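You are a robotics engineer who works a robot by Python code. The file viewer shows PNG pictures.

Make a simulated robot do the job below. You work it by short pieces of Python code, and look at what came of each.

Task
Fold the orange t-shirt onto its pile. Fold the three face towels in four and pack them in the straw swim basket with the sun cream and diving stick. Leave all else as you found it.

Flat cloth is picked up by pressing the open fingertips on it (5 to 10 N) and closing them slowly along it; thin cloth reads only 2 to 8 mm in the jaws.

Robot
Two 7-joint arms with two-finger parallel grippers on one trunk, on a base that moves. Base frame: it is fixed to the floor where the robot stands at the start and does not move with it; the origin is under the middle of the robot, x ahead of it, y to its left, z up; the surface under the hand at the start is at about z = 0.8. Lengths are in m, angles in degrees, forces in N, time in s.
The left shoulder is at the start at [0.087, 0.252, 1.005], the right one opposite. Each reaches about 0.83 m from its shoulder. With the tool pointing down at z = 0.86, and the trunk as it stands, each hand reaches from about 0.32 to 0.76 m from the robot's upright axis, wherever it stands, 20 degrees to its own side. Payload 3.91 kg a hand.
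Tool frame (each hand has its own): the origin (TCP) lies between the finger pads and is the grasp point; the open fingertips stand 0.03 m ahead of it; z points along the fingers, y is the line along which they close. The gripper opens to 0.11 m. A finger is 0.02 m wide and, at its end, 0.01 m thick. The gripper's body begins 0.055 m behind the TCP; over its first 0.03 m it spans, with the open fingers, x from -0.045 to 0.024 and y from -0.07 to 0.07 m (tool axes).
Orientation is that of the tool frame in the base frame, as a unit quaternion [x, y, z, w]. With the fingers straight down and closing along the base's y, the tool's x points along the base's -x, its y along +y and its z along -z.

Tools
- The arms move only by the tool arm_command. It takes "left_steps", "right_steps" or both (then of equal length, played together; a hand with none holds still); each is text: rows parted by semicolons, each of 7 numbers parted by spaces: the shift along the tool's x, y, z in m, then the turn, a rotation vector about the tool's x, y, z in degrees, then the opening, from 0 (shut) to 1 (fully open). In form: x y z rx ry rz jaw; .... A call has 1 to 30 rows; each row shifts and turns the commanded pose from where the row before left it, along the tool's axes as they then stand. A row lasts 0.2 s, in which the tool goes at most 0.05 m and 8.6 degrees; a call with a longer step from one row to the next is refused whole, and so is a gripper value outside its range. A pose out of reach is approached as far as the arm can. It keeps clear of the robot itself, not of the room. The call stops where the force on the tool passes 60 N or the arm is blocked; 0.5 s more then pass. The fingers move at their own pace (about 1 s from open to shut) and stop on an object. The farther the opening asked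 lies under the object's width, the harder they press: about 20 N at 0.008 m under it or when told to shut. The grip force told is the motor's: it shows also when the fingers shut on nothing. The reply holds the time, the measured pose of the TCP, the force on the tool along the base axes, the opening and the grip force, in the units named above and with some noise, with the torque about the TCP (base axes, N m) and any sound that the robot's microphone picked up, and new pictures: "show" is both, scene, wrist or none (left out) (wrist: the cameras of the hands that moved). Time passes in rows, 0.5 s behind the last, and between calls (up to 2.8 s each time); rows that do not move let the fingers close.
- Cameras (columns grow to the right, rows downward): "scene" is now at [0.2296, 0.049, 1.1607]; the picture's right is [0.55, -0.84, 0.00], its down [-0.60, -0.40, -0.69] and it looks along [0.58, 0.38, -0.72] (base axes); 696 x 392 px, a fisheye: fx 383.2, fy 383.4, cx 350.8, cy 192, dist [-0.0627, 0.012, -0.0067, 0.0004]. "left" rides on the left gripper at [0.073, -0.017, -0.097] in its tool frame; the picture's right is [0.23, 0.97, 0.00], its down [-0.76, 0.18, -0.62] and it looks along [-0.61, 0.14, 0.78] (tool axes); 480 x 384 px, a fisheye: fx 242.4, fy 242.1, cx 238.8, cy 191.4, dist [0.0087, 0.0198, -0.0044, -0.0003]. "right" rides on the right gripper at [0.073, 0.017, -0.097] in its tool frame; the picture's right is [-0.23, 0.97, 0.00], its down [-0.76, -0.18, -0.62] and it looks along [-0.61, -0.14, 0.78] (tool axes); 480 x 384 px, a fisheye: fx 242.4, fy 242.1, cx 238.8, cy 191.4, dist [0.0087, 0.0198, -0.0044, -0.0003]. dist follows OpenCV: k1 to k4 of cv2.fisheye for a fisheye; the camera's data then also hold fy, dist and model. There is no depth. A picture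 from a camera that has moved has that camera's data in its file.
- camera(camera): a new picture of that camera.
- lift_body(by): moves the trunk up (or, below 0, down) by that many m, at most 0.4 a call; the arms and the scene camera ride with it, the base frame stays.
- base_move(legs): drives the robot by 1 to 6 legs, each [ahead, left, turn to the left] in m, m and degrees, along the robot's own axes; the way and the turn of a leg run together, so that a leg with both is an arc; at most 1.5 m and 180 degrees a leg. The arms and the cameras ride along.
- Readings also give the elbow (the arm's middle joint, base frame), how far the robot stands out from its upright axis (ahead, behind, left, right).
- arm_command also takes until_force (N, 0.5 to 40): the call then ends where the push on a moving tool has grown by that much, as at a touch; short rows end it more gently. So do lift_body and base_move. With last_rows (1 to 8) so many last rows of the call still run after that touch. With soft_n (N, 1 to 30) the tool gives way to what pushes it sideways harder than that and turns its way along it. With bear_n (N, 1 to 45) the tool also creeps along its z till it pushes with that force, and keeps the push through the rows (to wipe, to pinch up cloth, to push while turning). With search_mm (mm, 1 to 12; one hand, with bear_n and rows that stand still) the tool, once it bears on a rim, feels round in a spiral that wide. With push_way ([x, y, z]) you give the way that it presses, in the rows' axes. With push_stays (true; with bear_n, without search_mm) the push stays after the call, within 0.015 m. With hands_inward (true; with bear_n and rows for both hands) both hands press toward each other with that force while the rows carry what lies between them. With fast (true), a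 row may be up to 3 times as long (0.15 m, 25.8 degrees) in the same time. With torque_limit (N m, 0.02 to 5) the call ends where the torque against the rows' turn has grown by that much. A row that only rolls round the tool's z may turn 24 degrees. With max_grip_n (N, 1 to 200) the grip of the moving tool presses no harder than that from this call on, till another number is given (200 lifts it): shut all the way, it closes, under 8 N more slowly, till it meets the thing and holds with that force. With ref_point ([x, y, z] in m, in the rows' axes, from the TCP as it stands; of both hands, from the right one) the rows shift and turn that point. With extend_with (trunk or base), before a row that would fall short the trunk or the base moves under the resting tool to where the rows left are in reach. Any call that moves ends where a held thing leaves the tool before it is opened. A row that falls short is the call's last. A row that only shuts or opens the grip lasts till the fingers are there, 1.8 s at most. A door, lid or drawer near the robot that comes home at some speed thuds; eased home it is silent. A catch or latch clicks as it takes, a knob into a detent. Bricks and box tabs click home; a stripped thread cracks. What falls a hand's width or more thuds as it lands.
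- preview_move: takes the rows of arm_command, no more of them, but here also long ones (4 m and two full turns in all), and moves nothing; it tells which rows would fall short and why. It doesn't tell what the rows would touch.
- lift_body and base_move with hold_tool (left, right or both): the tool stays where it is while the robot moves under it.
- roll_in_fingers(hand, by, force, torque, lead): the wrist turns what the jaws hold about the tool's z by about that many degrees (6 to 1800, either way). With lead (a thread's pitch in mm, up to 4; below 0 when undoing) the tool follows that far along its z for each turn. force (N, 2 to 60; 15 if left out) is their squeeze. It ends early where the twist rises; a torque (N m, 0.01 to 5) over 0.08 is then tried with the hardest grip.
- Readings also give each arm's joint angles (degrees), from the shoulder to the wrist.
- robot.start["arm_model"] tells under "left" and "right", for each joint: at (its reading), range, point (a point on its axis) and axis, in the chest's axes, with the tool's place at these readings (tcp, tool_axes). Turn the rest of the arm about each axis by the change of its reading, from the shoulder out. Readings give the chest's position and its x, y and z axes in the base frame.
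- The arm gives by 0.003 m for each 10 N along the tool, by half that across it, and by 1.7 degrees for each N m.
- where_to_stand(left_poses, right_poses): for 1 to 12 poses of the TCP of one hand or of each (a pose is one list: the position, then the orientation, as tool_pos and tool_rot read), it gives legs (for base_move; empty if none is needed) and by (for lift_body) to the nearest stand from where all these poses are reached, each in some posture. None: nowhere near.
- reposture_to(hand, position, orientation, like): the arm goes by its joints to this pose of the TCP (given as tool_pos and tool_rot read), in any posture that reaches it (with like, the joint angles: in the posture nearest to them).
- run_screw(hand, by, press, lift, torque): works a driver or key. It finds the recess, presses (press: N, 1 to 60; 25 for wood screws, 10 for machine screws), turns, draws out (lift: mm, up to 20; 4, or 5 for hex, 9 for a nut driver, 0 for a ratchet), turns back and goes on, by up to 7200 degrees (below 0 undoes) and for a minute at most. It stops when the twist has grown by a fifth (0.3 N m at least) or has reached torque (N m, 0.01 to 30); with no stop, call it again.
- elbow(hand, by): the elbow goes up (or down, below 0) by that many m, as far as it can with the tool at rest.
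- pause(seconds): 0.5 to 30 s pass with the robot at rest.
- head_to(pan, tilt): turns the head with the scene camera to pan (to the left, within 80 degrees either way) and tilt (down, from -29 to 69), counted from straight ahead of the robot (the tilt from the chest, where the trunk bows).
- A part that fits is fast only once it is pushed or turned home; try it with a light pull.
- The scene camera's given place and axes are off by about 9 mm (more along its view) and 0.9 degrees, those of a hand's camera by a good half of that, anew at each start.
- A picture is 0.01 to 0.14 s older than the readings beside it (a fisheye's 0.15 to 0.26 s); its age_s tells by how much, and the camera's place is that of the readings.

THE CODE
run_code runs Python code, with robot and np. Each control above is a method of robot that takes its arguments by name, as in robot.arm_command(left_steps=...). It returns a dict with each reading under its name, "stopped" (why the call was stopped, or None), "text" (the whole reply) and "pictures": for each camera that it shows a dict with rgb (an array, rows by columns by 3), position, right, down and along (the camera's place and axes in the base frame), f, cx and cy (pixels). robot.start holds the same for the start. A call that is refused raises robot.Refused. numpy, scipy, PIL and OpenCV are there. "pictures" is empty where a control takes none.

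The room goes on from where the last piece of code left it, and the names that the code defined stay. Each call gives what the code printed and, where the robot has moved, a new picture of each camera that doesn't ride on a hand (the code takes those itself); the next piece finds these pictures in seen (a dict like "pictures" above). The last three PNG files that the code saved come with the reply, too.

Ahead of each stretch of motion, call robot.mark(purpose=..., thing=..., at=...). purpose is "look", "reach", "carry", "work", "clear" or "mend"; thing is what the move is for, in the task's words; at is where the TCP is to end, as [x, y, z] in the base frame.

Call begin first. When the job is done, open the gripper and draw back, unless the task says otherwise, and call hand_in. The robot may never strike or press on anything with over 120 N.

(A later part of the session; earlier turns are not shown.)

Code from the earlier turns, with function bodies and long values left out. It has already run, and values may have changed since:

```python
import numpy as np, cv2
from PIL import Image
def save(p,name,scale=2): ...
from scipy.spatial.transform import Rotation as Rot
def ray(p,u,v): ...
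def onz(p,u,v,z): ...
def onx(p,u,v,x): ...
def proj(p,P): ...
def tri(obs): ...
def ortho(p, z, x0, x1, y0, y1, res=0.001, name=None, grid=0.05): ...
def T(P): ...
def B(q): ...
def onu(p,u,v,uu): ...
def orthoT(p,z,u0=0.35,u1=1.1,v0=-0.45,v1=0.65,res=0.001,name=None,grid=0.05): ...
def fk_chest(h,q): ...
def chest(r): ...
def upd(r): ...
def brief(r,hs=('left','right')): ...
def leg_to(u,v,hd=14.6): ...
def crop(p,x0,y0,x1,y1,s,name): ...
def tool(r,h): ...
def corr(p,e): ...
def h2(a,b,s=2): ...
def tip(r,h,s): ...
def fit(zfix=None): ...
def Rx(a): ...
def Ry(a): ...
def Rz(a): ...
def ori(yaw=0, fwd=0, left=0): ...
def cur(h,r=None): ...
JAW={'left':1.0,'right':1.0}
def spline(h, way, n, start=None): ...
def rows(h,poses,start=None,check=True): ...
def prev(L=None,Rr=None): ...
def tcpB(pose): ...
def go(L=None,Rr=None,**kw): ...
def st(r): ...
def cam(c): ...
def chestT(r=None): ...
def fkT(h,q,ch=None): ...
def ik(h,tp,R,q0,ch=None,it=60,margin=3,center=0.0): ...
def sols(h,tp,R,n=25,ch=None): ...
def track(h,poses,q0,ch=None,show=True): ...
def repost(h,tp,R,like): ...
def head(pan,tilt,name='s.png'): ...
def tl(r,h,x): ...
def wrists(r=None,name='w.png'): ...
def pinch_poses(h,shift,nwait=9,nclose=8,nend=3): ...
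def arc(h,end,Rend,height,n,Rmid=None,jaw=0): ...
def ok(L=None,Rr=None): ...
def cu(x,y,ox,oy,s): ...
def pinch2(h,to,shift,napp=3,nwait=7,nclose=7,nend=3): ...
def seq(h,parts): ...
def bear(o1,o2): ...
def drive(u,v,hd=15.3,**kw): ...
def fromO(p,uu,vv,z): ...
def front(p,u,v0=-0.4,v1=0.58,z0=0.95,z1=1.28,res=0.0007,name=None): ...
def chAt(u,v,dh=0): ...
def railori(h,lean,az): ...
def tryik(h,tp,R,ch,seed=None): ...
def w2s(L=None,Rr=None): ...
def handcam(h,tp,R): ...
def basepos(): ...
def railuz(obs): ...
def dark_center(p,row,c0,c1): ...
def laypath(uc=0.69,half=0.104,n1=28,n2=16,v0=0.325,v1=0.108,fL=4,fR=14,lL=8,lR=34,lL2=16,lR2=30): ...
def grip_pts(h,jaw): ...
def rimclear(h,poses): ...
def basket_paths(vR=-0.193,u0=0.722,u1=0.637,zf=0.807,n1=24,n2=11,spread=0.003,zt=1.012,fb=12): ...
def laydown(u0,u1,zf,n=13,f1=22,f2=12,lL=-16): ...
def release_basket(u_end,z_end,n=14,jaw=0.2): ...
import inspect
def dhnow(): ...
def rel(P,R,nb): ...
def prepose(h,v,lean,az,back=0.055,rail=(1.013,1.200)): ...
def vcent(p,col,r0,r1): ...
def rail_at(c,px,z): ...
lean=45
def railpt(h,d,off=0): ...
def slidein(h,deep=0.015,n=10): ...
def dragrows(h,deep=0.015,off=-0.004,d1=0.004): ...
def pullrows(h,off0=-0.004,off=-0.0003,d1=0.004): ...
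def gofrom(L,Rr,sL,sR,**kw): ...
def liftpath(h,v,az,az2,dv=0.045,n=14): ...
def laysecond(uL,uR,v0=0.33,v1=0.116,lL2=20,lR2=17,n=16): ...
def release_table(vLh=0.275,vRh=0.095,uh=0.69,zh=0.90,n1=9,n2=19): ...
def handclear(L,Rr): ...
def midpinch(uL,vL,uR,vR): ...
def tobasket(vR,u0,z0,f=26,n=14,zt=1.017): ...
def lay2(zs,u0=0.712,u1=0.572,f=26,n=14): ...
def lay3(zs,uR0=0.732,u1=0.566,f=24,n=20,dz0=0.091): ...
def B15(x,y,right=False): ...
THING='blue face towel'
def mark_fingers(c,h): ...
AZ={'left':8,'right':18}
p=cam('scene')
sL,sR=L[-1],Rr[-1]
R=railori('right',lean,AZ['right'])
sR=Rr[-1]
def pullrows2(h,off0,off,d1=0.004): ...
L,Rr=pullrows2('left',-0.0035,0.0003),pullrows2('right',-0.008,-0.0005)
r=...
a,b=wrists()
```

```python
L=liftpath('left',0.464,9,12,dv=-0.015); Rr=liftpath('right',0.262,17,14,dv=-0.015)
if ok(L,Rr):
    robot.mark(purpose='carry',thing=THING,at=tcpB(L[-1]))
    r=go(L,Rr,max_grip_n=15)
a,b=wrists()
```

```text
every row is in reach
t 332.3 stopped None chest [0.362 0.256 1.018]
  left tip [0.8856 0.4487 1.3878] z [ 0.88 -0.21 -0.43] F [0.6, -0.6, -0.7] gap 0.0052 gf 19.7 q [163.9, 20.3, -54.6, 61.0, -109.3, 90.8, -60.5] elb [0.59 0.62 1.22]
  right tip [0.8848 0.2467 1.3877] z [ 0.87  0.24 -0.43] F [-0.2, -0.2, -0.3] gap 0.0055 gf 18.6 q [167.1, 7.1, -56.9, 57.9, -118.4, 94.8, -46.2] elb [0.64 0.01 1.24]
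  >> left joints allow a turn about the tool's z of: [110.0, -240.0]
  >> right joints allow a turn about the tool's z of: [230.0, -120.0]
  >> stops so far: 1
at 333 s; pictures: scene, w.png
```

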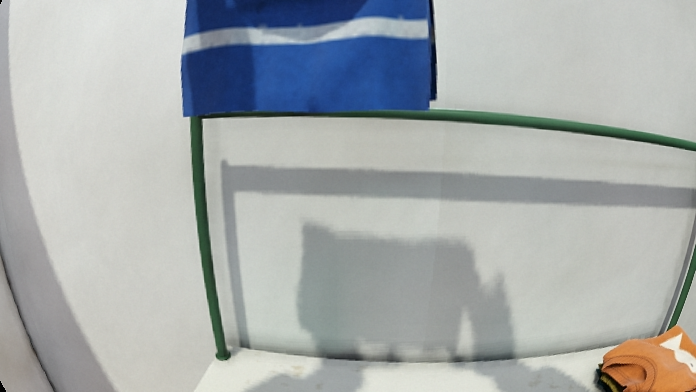

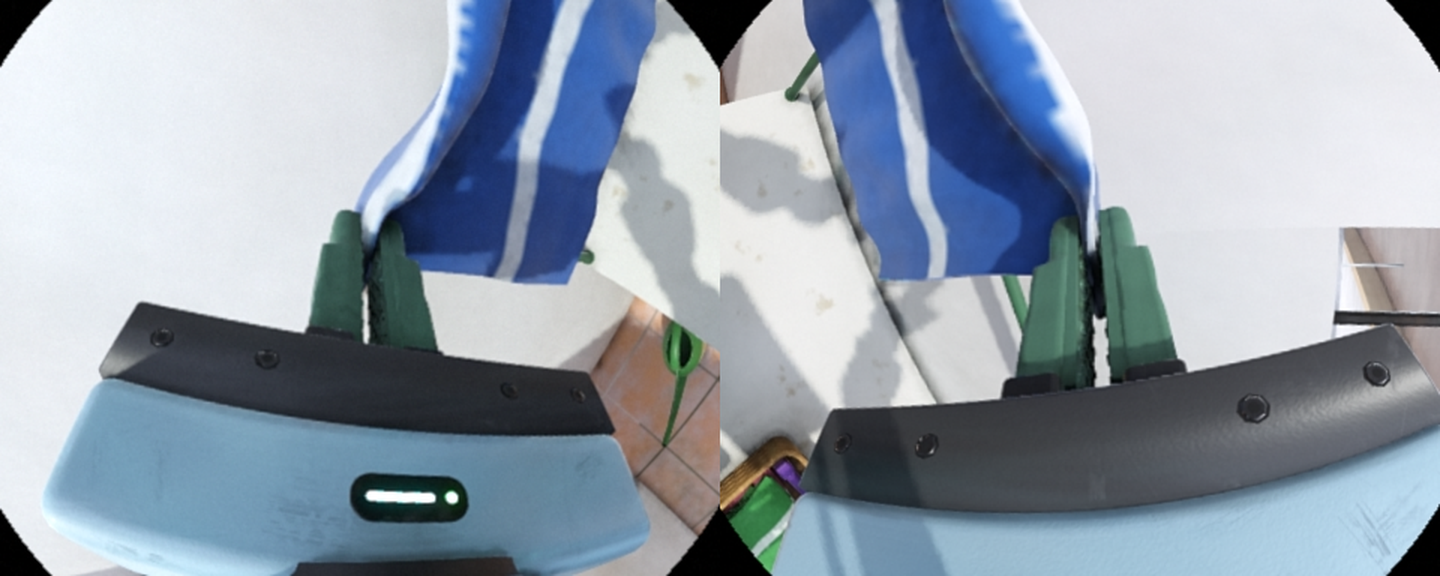

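```python
robot.mark(purpose='carry',thing=THING,at=[round(float(x),3) for x in B([0.73,0.25,1.40])])
r=drive(0.15,0.10)
if not r['stopped']:
    p=head(5,42,None)
    LA,RA,LB,RB=laypath(uc=0.69,half=0.105,lR2=12)
    print(handclear(LA,RA),min(x[0][2] for x in RA if x[0][1]<0.06))
    if ok(LA,RA):
        robot.mark(purpose='carry',thing=THING,at=tcpB(LA[-1]))
        r=go(LA,RA)
a,b=wrists()
```

```text
base [0.154  0.0983] 15.3
t 335.2 stopped None chest [0.222 0.098 1.018]
  left tip [0.7585 0.2488 1.3883] z [ 0.86 -0.28 -0.43] F [0.4, -1.3, -0.1] gap 0.0052 gf 19.8 q [163.9, 20.3, -54.6, 61.1, -109.3, 90.8, -60.4] elb [0.48 0.44 1.22]
  right tip [0.7414 0.0479 1.3879] z [ 0.89  0.17 -0.43] F [-0.2, -0.1, -0.5] gap 0.0055 gf 18.8 q [167.1, 7.1, -56.9, 57.9, -118.4, 94.7, -46.3] elb [ 0.48 -0.17  1.24]
  >> stops so far: 1
0.037 1.242799032166177
right hand would fall short: row 5, 6, 7, 8, 9, 10, 11, 12, 13, 14, 15, 16, 17, 18, 19, 20, 21, 22 (row 5: the arm would meet the robot's body; short by 0.04 m and 4.0 degrees; another posture of the arm reaches the last pose; with extend_with the robot looks for a place from which the rows are in reach)
at 337 s; pictures: scene, w.png
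```

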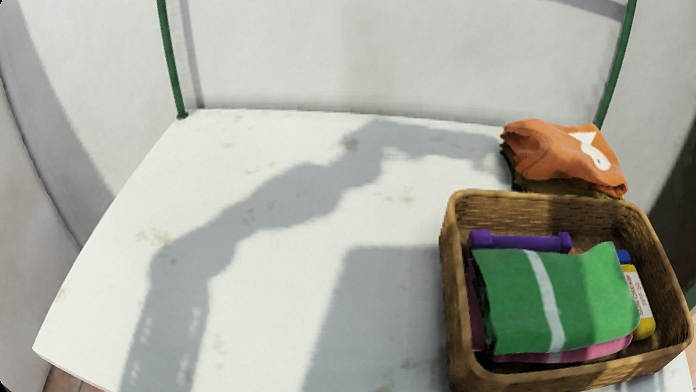

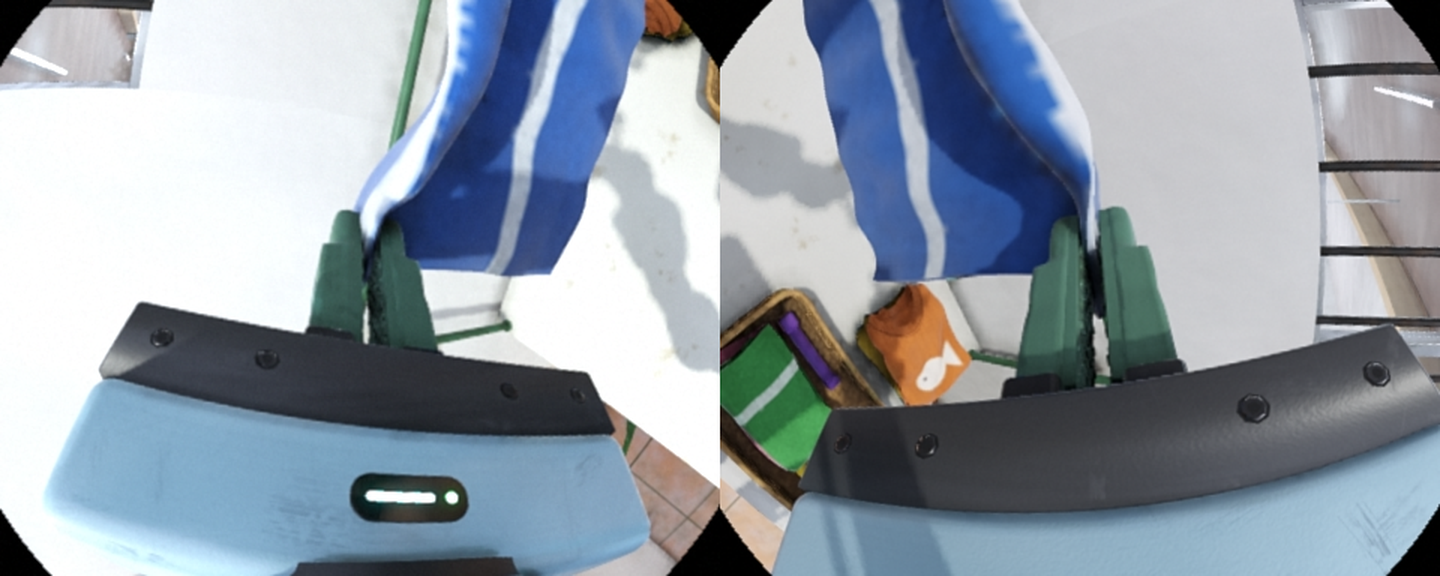

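```python
src=inspect.getsource(laypath).replace("def laypath(","def laypath_s(st0,").replace("PL,RL,_=cur('left'); PR,RR,_=cur('right')","PL,RL,PR,RR=st0")
exec(src)
def blended(k=8,dv=0.0):
    st0=(np.array([0.7298,0.1908+dv,1.388]),Rz(11.4)@railori('left',64,22),np.array([0.7681,-0.0081+dv,1.388]),Rz(11.4)@railori('right',64,2))
    LA,RA,_,_=laypath_s(st0,uc=0.69,half=0.105); out=[]
    for h,A,P0,R0_ in (('left',LA,st0[0],st0[1]),('right',RA,st0[2],st0[3])):
        P,R,_=cur(h); dP=P-P0; rv=Rot.from_matrix(R@R0_.T).as_rotvec(); o=[]
        for i,(Q,Rq,j) in enumerate(A):
            w=max(0,1-(i+1)/k); w=w*w*(3-2*w)*0.4+0.6*w; o.append((Q+w*dP,Rot.from_rotvec(w*rv).as_matrix()@Rq,j))
        out.append(o)
    return out
for k in (8,6):
    LA,RA=blended(k)
    try: rows('left',LA); rows('right',RA); good=ok(LA,RA)
    except AssertionError as e: print(e); good=False
    print(k,good,handclear(LA,RA),[round(np.linalg.norm(x[0]-y[0]),3) for x,y in zip(LA,RA)][:12])
    if good: break
if good:
    robot.mark(purpose='carry',thing=THING,at=tcpB(LA[-1]))
    r=go(LA,RA); a,b=wrists()
```

```text
every row is in reach
8 True 0.037 [np.float64(0.202), np.float64(0.202), np.float64(0.203), np.float64(0.204), np.float64(0.204), np.float64(0.205), np.float64(0.206), np.float64(0.207), np.float64(0.207), np.float64(0.208), np.float64(0.208), np.float64(0.209)]
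t 343.7 stopped None chest [0.222 0.098 1.018]
  left tip [0.7952 0.3302 1.0155] z [ 0.07  0.14 -0.99] F [0.4, 0.4, -0.1] gap 0.0055 gf 19.7 q [147.8, 22.4, -89.4, 57.5, -86.4, 109.9, -146.3] elb [0.53 0.45 1.13]
  right tip [0.5852 0.3305 1.0153] z [ 0.24  0.54 -0.8 ] F [0.3, -0.4, 0.0] gap 0.0055 gf 18.4 q [143.0, -6.2, -74.9, 87.8, -92.1, 72.2, 103.6] elb [ 0.55 -0.09  1.11]
  >> left joints allow a turn about the tool's z of: [20.0, -320.0]
  >> right joints allow a turn about the tool's z of: [70.0, -270.0]
  >> stops so far: 1
at 344 s; pictures: scene, w.png
```

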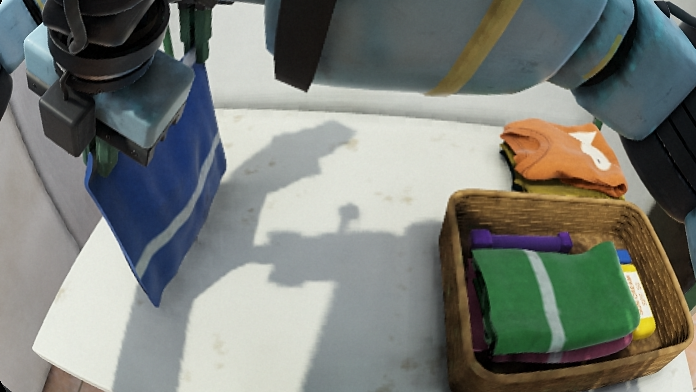

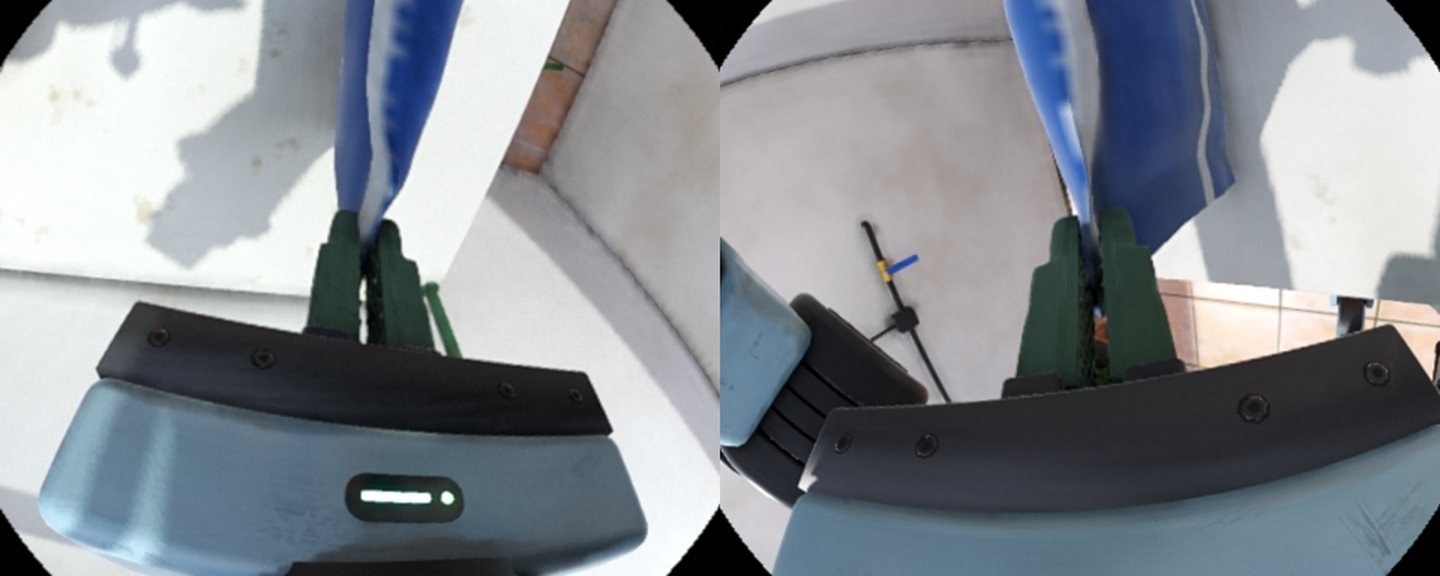

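```python
LB,RB=laysecond(0.795,0.584)
print(rimclear('right',RB),rimclear('left',LB))
if rimclear('right',RB)>0.005 and ok(LB,RB):
    robot.mark(purpose='work',thing=THING,at=tcpB(LB[-1]))
    r=go(LB,RB)
a,b=wrists()
```

```text
0.0071 0.0239
every row is in reach
t 349.4 stopped None chest [0.221 0.099 1.018]
  left tip [0.794  0.1162 0.8255] z [ 0.1   0.34 -0.94] F [0.3, 0.5, 0.1] gap 0.0055 gf 20.0 q [131.4, -9.9, -98.4, 42.8, -96.0, 99.7, -130.4] elb [0.56 0.26 1.04]
  right tip [0.5829 0.1152 0.8263] z [ 0.24  0.28 -0.93] F [0.0, 0.1, 0.1] gap 0.0055 gf 18.3 q [131.8, 23.0, -91.8, 123.4, -102.3, 74.0, 105.8] elb [ 0.56 -0.25  1.04]
  >> left joints allow a turn about the tool's z of: [40.0, -300.0]
  >> right joints allow a turn about the tool's z of: [70.0, -280.0]
  >> stops so far: 1
at 349 s; pictures: scene, w.png
```

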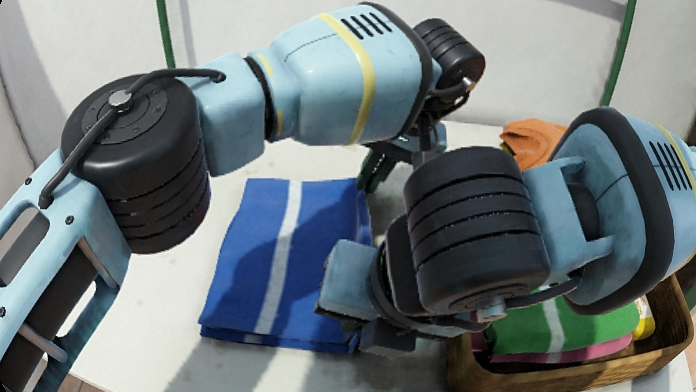

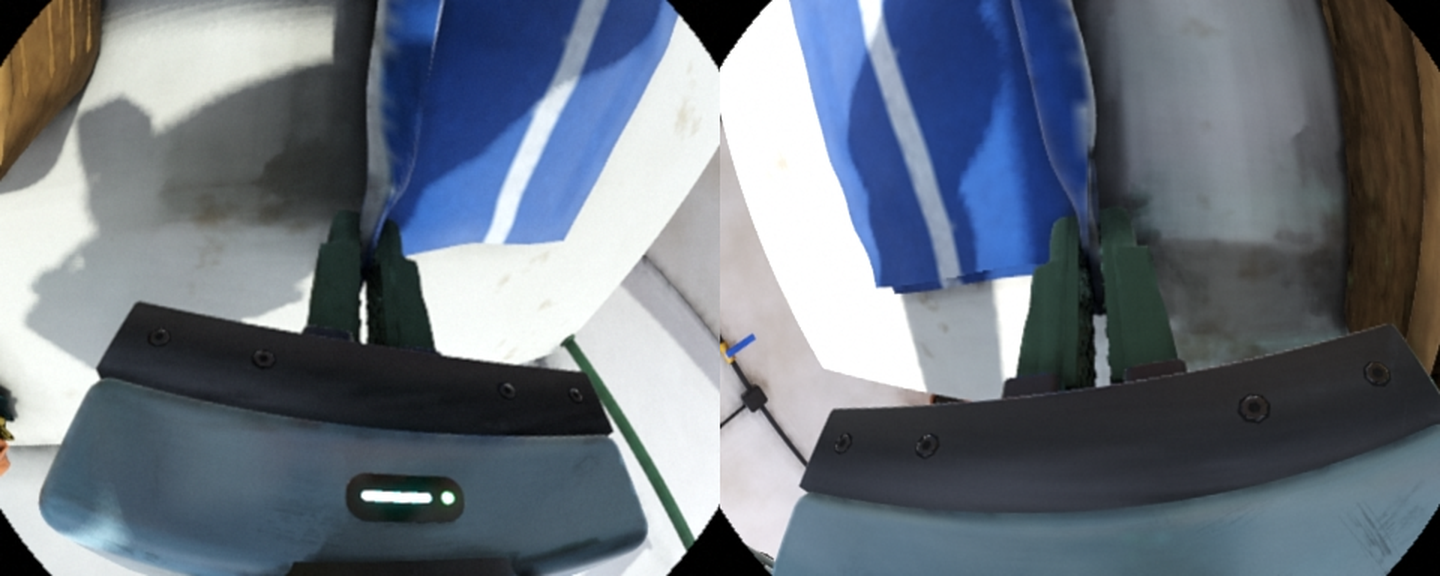

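```python
L,Rr=release_table(uh=0.683)
print(rimclear('right',Rr),rimclear('left',L),handclear(L,Rr))
if rimclear('right',Rr)>0.004 and handclear(L,Rr)>0.02 and ok(L,Rr):
    robot.mark(purpose='clear',thing=THING,at=tcpB(L[-1]))
    r=go(L,Rr)
a,b=wrists(); p=cam('scene')
Image.fromarray(np.hstack([orthoT(c,0.812,0.52,0.87,0.02,0.34,0.0007) for c in (p,a,b)])).save('o.png')
Image.fromarray(p['rgb'][160:370,170:430]).resize((1170,945),Image.BICUBIC).save('c.png')
```

```text
0.0053 0.0227 0.022
every row is in reach
t 355.8 stopped None chest [0.222 0.098 1.018]
  left tip [0.6828 0.2744 0.9006] z [ 0.   -0.37 -0.93] F [0.6, 0.8, 0.0] gap 0.046 gf 0.0 q [130.0, 47.5, -79.3, 100.2, -71.6, 85.7, -35.8] elb [0.48 0.58 1.03]
  right tip [0.6834 0.0944 0.9002] z [ 0.    0.14 -0.99] F [0.0, -0.2, 0.1] gap 0.0447 gf 0.0 q [133.4, 15.7, -81.8, 86.7, -80.4, 93.2, -17.3] elb [ 0.56 -0.21  1.06]
  >> left joints allow a turn about the tool's z of: [140.0, -220.0]
  >> right joints allow a turn about the tool's z of: [190.0, -150.0]
  >> stops so far: 1
at 356 s; pictures: scene, w.png, o.png, c.png
```

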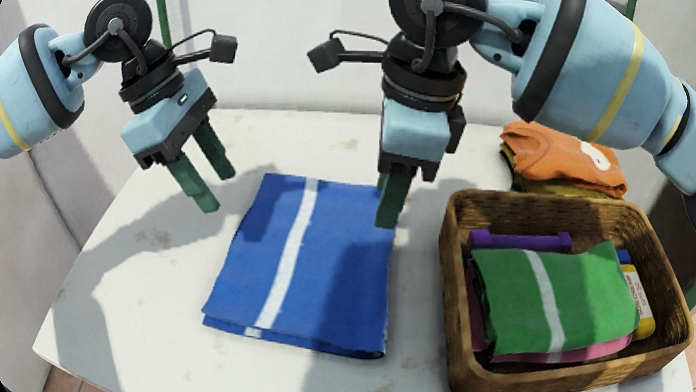

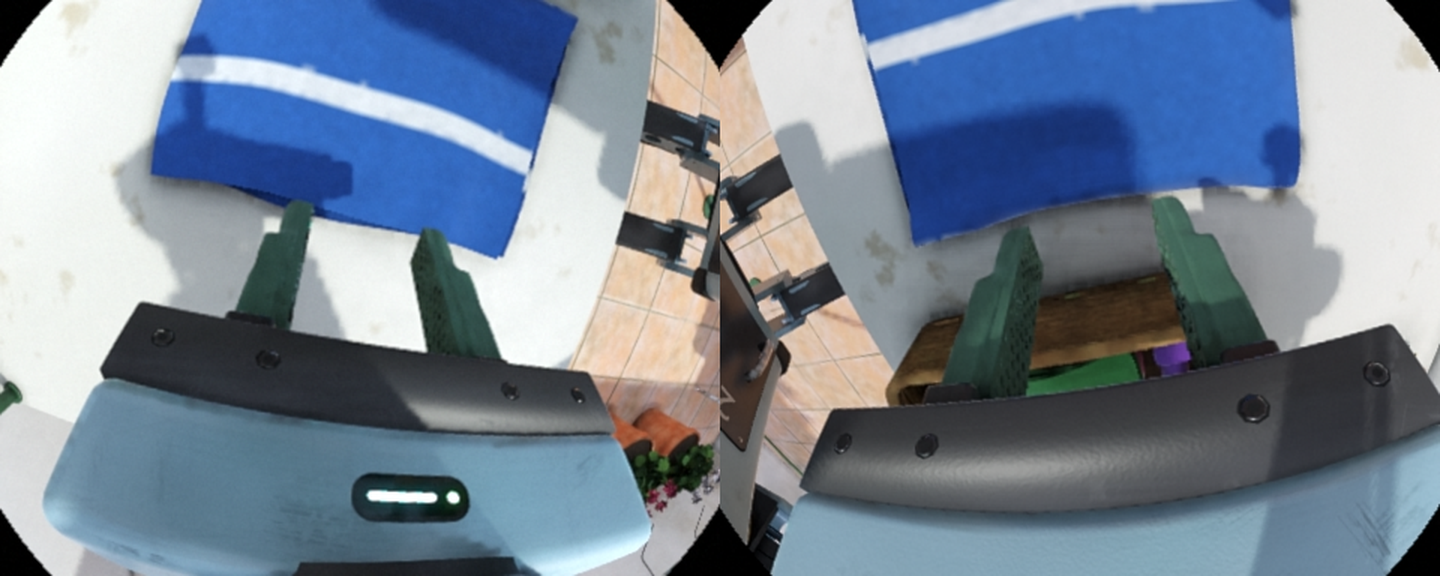

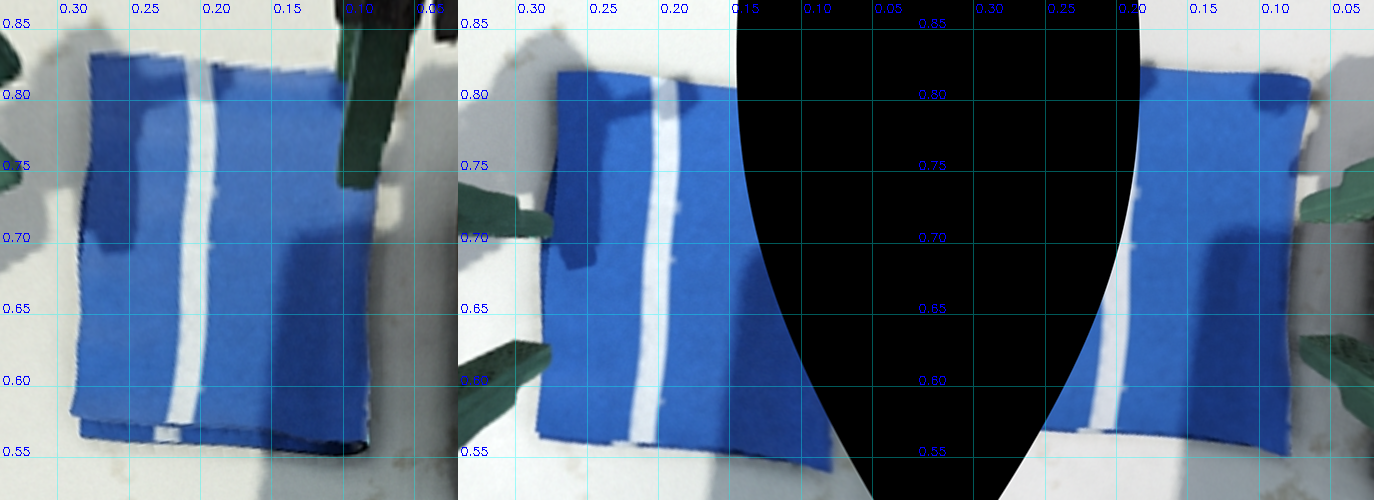

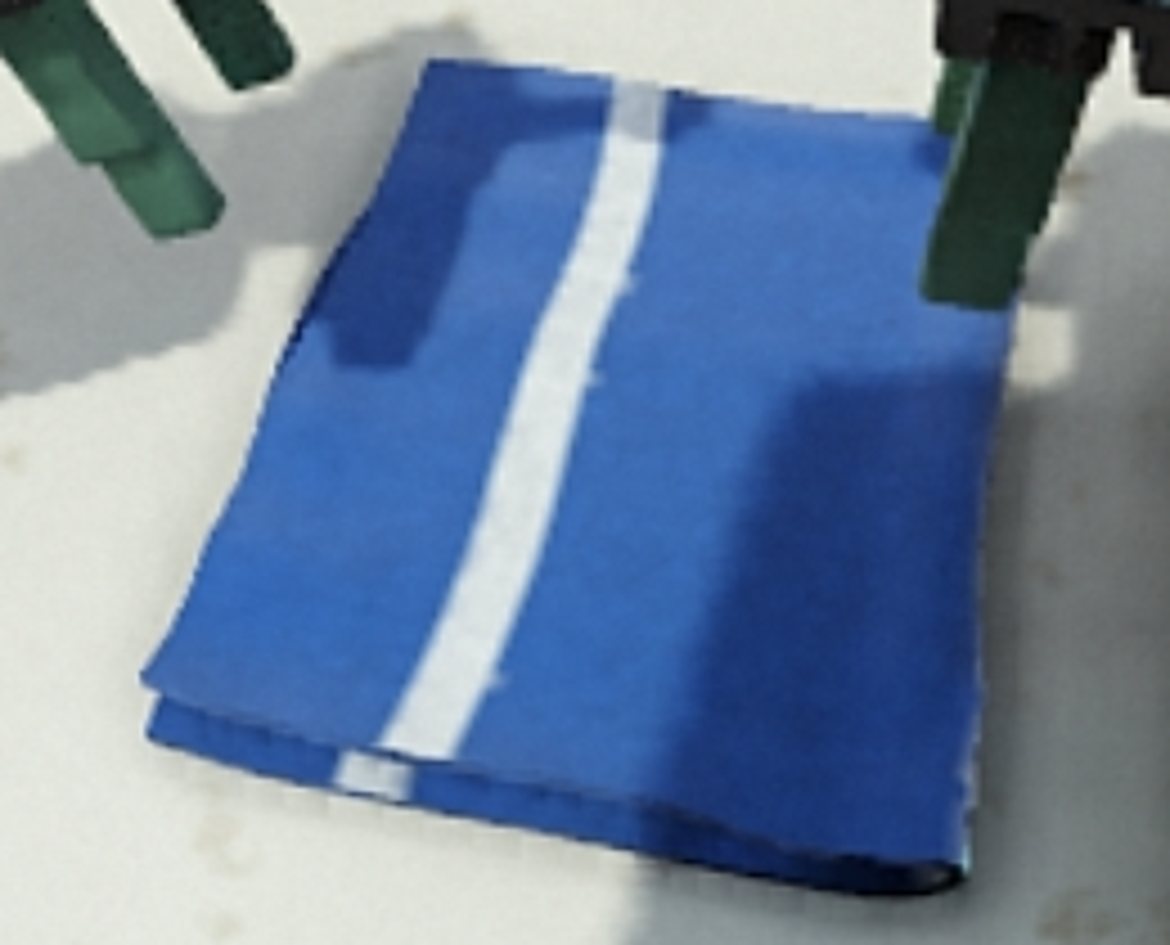

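```python
r=midpinch(0.689,0.259,0.686,0.102)
a,b=wrists(); p=cam('scene')
Image.fromarray(np.hstack([orthoT(c,0.812,0.52,0.87,0.02,0.34,0.0007) for c in (p,a,b)])).save('o.png')
```

```text
every row is in reach
t 357.4 stopped None chest [0.221 0.098 1.02 ]
  left tip [0.689  0.2648 0.8257] z [-0.   -0.38 -0.93] F [0.4, 0.6, -0.1] gap 0.046 gf 0.1 q [122.8, 47.3, -83.0, 101.2, -77.3, 77.5, -37.5] elb [0.48 0.58 1.  ]
  right tip [0.6856 0.1003 0.8218] z [ 0.    0.13 -0.99] F [-0.1, -0.4, 0.0] gap 0.0447 gf 0.0 q [126.4, 15.8, -86.0, 88.5, -86.9, 86.8, -16.9] elb [ 0.57 -0.21  1.02]
  >> left joints allow a turn about the tool's z of: [130.0, -210.0]
  >> right joints allow a turn about the tool's z of: [190.0, -150.0]
  >> stops so far: 1
t 366.7 stopped None chest [0.22  0.098 1.02 ]
  left tip [0.6885 0.2578 0.8143] z [-0.   -0.38 -0.92] F [-1.4, 0.2, 9.0] gap 0.007 gf 7.9 q [121.3, 46.5, -83.2, 101.1, -78.5, 76.3, -37.0] elb [0.49 0.57 0.99]
  right tip [0.6861 0.1029 0.8074] z [ 0.    0.14 -0.99] F [0.8, -0.2, 7.0] gap 0.007 gf 6.5 q [124.9, 15.3, -86.6, 87.9, -88.1, 85.7, -17.3] elb [ 0.57 -0.21  1.01]
  >> left joints allow a turn about the tool's z of: [130.0, -210.0]
  >> right joints allow a turn about the tool's z of: [190.0, -150.0]
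  >> stops so far: 1
at 367 s; pictures: scene, w.png, o.png
```

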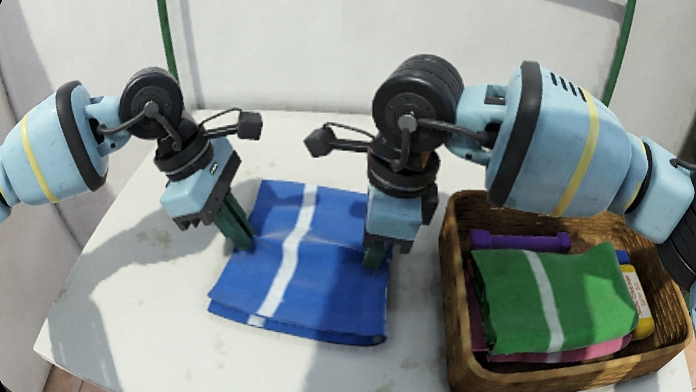

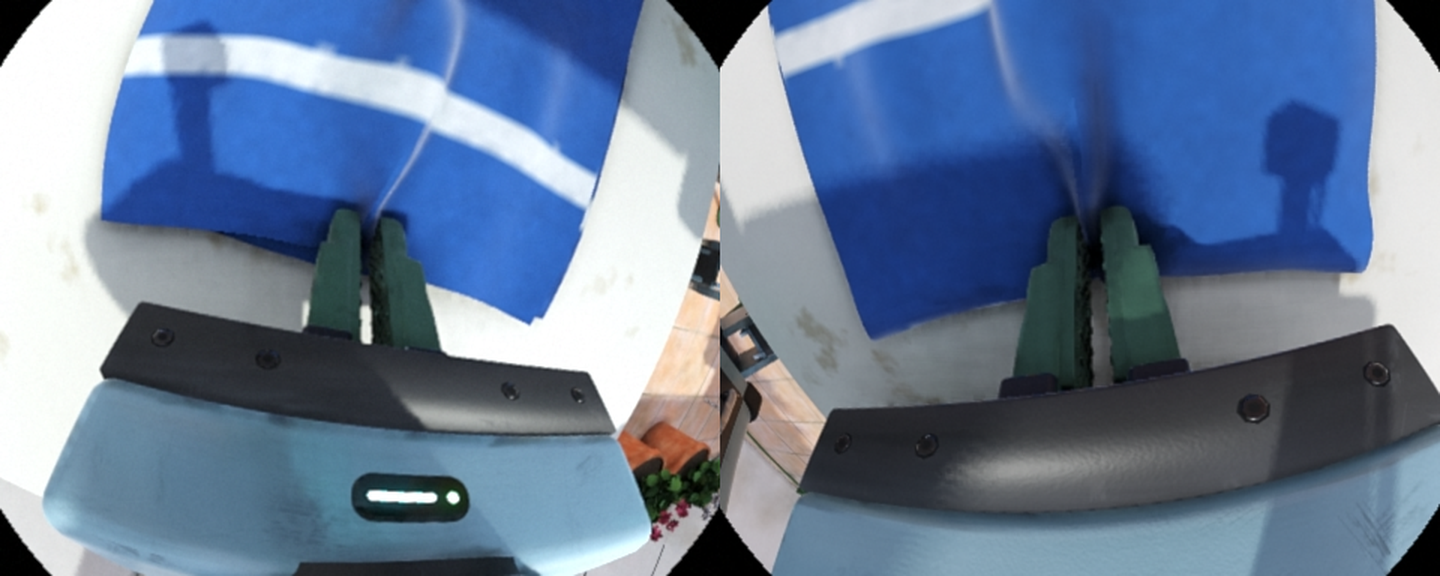

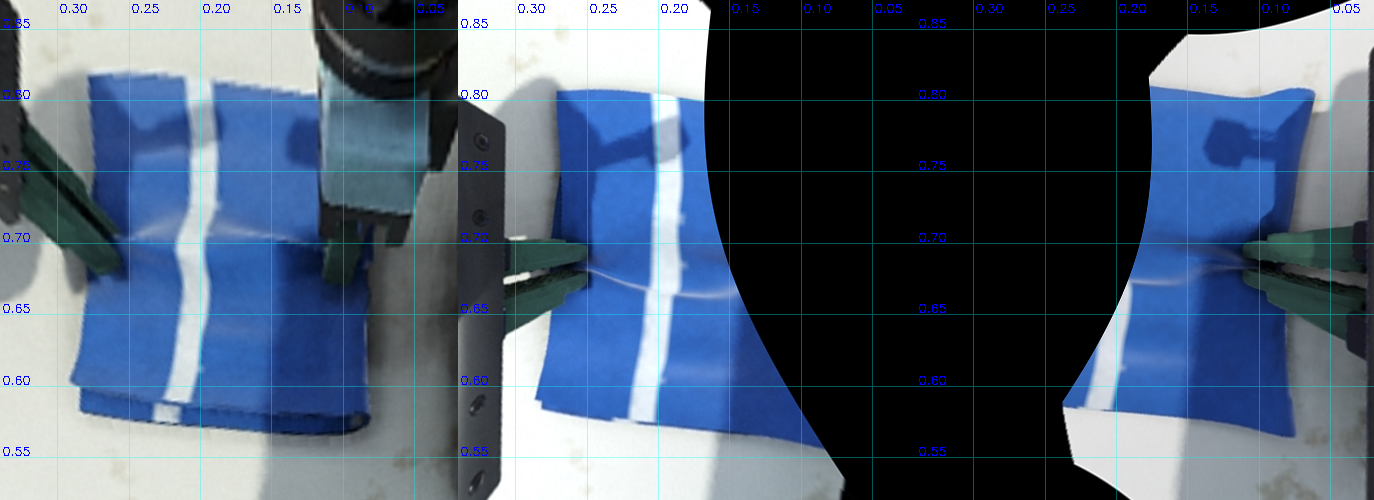

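```python
r=upd(robot.pause(seconds=0.5)); st(r)
a,b=wrists(); p=cam('scene')
Image.fromarray(p['rgb'][190:340,190:330]).resize((980,1050),Image.BICUBIC).save('c.png')
Image.fromarray(np.hstack([np.array(Image.fromarray(c['rgb'][110:230,180:300]).resize((720,720),Image.BICUBIC)) for c in (a,b)])).save('c2.png')
```

```text
t 367.2 stopped None chest [0.22  0.098 1.02 ]
  left tip [0.6886 0.2578 0.8143] z [-0.   -0.38 -0.92] F [-1.7, 0.4, 9.1] gap 0.007 gf 7.8 q [121.3, 46.5, -83.1, 101.0, -78.5, 76.4, -37.0] elb [0.49 0.57 0.99]
  right tip [0.6862 0.1029 0.8073] z [ 0.    0.14 -0.99] F [0.9, -0.2, 7.5] gap 0.007 gf 7.1 q [124.9, 15.3, -86.6, 87.9, -88.1, 85.7, -17.2] elb [ 0.57 -0.21  1.01]
  >> stops so far: 1
at 367 s; pictures: scene, w.png, c.png, c2.png
```

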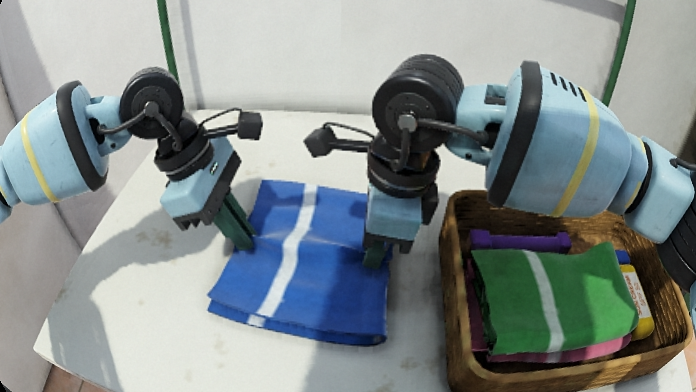

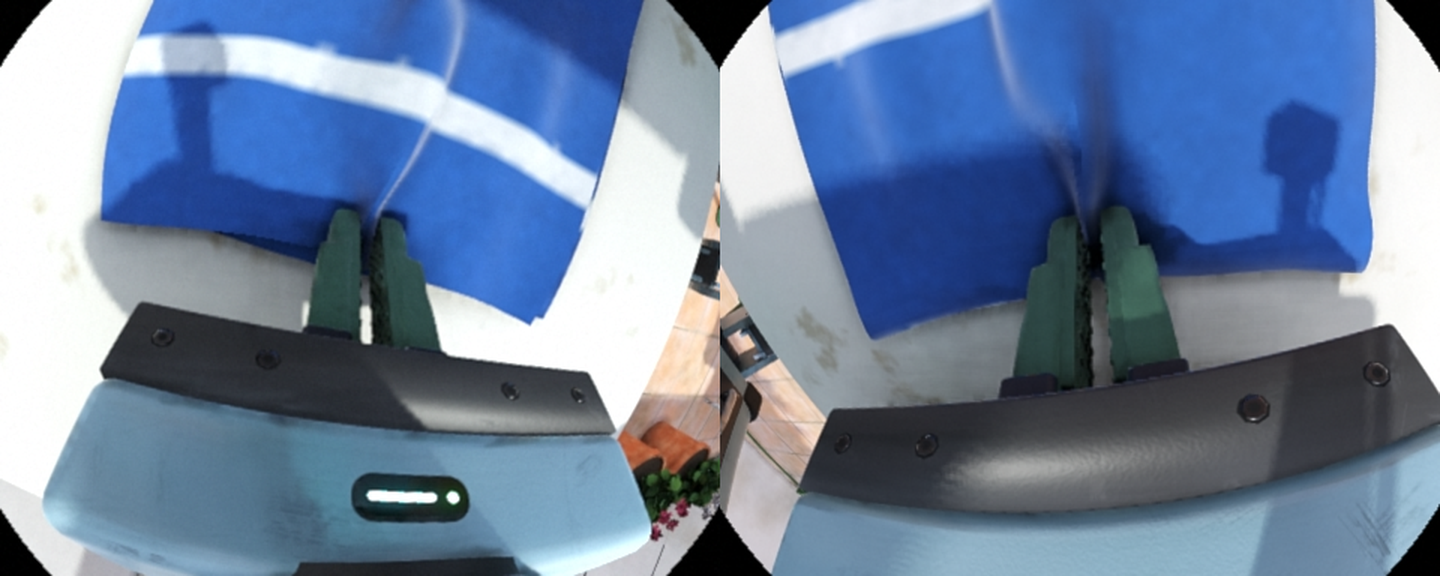

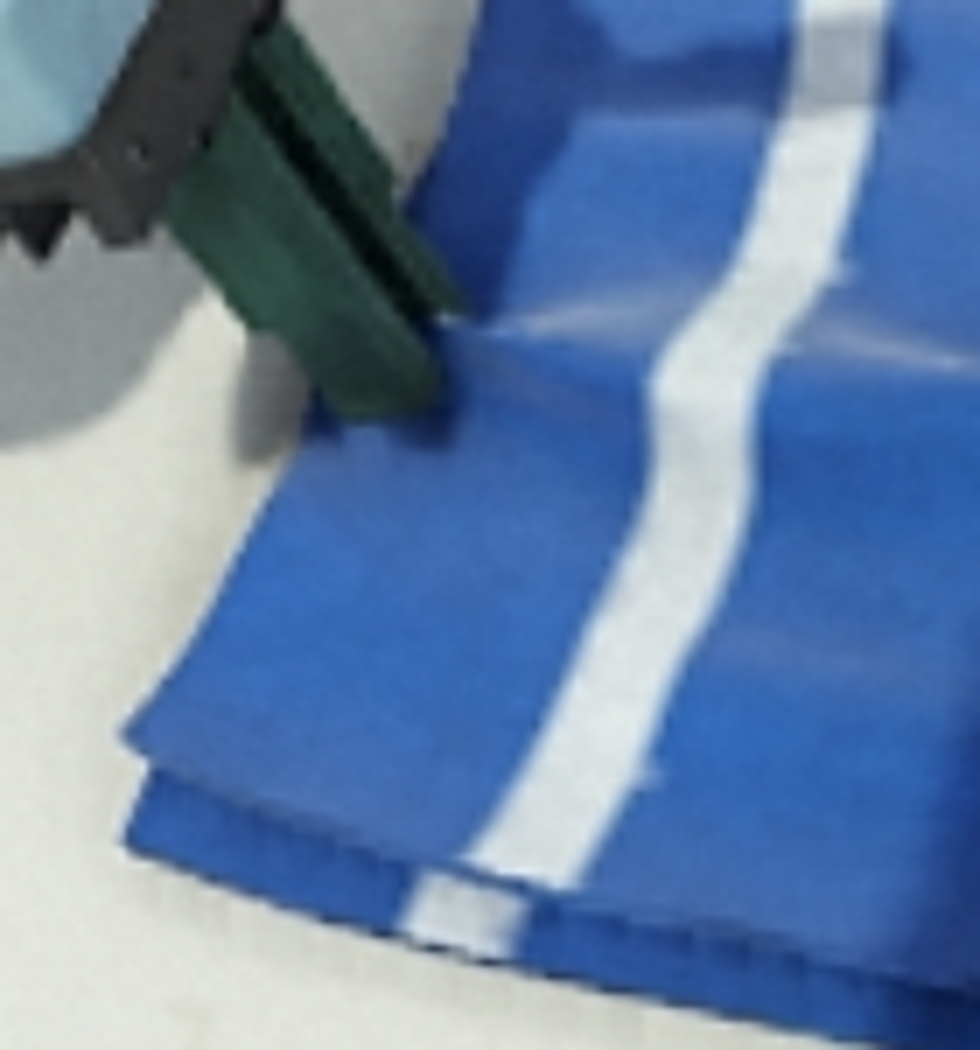

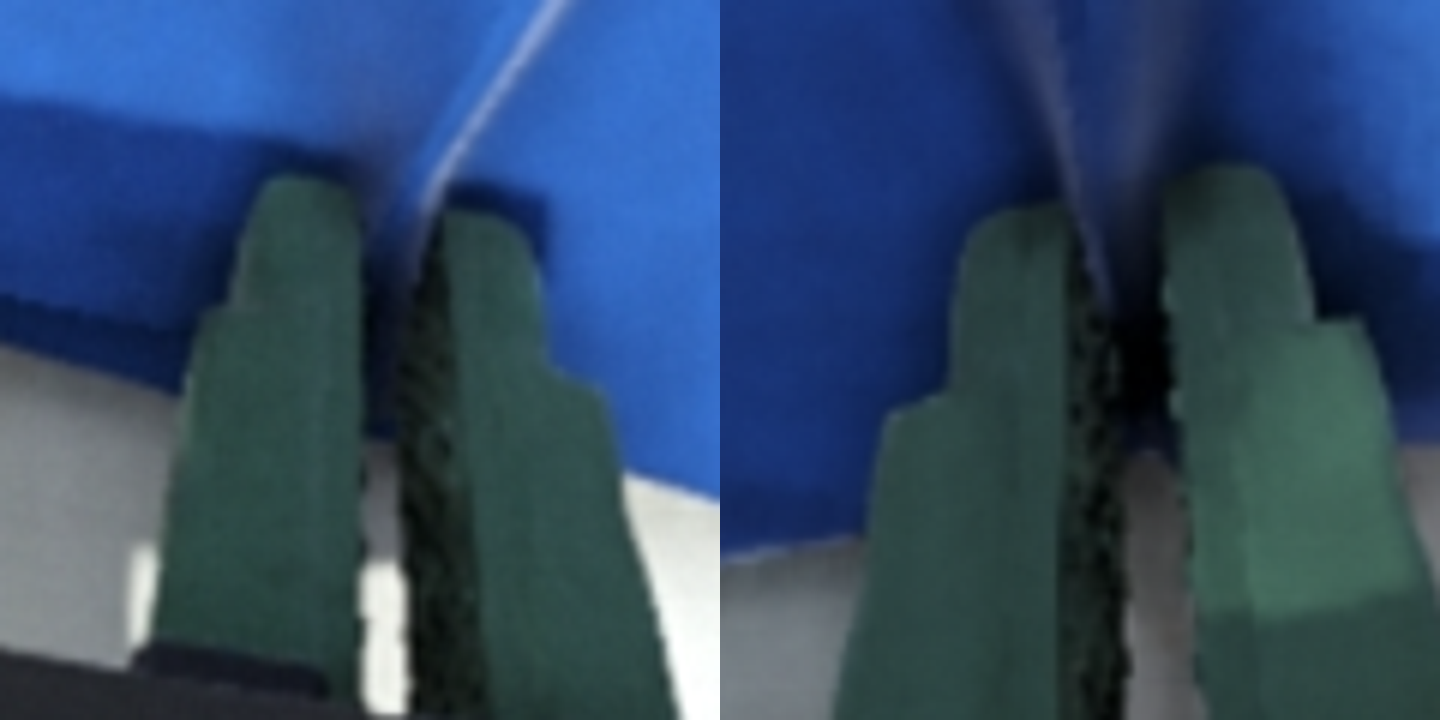

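```python
LA,LB,RA,RB=basket_paths(vR=-0.195,u0=0.712,u1=0.572,zf=0.855,spread=0.004,zt=1.035)
print([x[0].round(3) for x in LA[:9]])
if ok(LA[:9],RA[:9]):
    robot.mark(purpose='work',thing=THING,at=tcpB(LA[8]))
    r=go(LA[:3],RA[:3])
a,b=wrists()
```

```text
[array([0.689, 0.259, 0.835]), array([0.689, 0.26 , 0.857]), array([0.689, 0.261, 0.878]), array([0.689, 0.262, 0.899]), array([0.689, 0.262, 0.919]), array([0.689, 0.262, 0.94 ]), array([0.688, 0.261, 0.962]), array([0.687, 0.255, 0.988]), array([0.686, 0.245, 1.014])]
every row is in reach
t 368.4 stopped None chest [0.221 0.098 1.02 ]
  left tip [0.6888 0.2605 0.8734] z [-0.   -0.38 -0.93] F [0.6, 0.5, -0.6] gap 0.006 gf 6.2 q [126.3, 45.9, -79.6, 99.8, -74.3, 82.9, -35.6] elb [0.49 0.57 1.02]
  right tip [0.6859 0.103  0.8706] z [-0.    0.14 -0.99] F [-0.2, -0.2, -0.1] gap 0.0044 gf 20.1 q [130.1, 14.6, -82.7, 86.1, -83.2, 91.4, -17.4] elb [ 0.57 -0.21  1.04]
  >> left joints allow a turn about the tool's z of: [140.0, -210.0]
  >> right joints allow a turn about the tool's z of: [190.0, -150.0]
  >> stops so far: 1
at 368 s; pictures: scene, w.png
```

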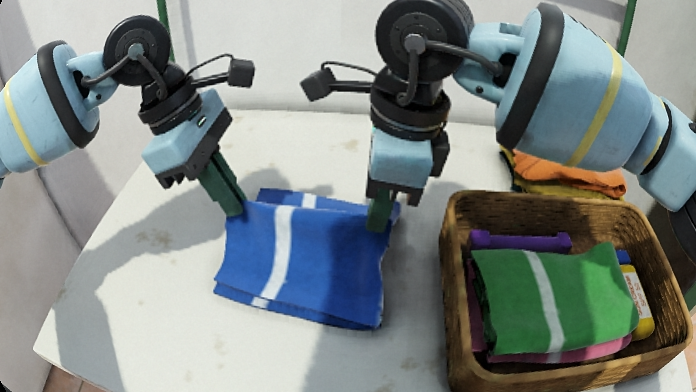

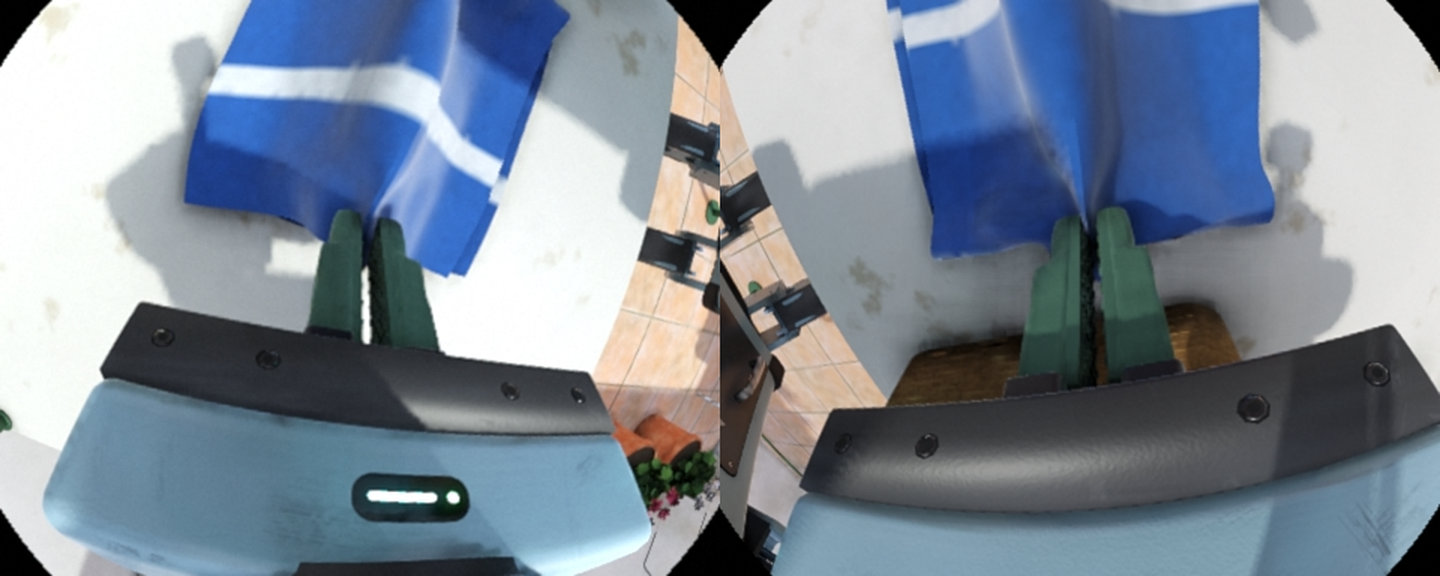

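```python
p=cam('scene')
im=np.array(Image.fromarray(a['rgb'][60:260,100:380]).resize((1120,800),Image.BICUBIC))
for u in np.arange(0.60,0.80,0.02):
    q=proj(a,B([u,0.283,0.806])); cv2.circle(im,(int((q[0]+.5-100)*4),int((q[1]+.5-60)*4)),4,(255,0,0),-1)
Image.fromarray(im).save('c.png')
im=np.array(Image.fromarray(p['rgb'][170:340,180:410]).resize((1150,850),Image.BICUBIC))
for u in np.arange(0.60,0.80,0.02):
    q=proj(p,B([u,0.29,0.806])); cv2.circle(im,(int((q[0]+.5-180)*5),int((q[1]+.5-170)*5)),4,(255,0,0),-1)
Image.fromarray(im).save('c2.png')
```

```text
at 368 s; pictures: c.png, c2.png
```

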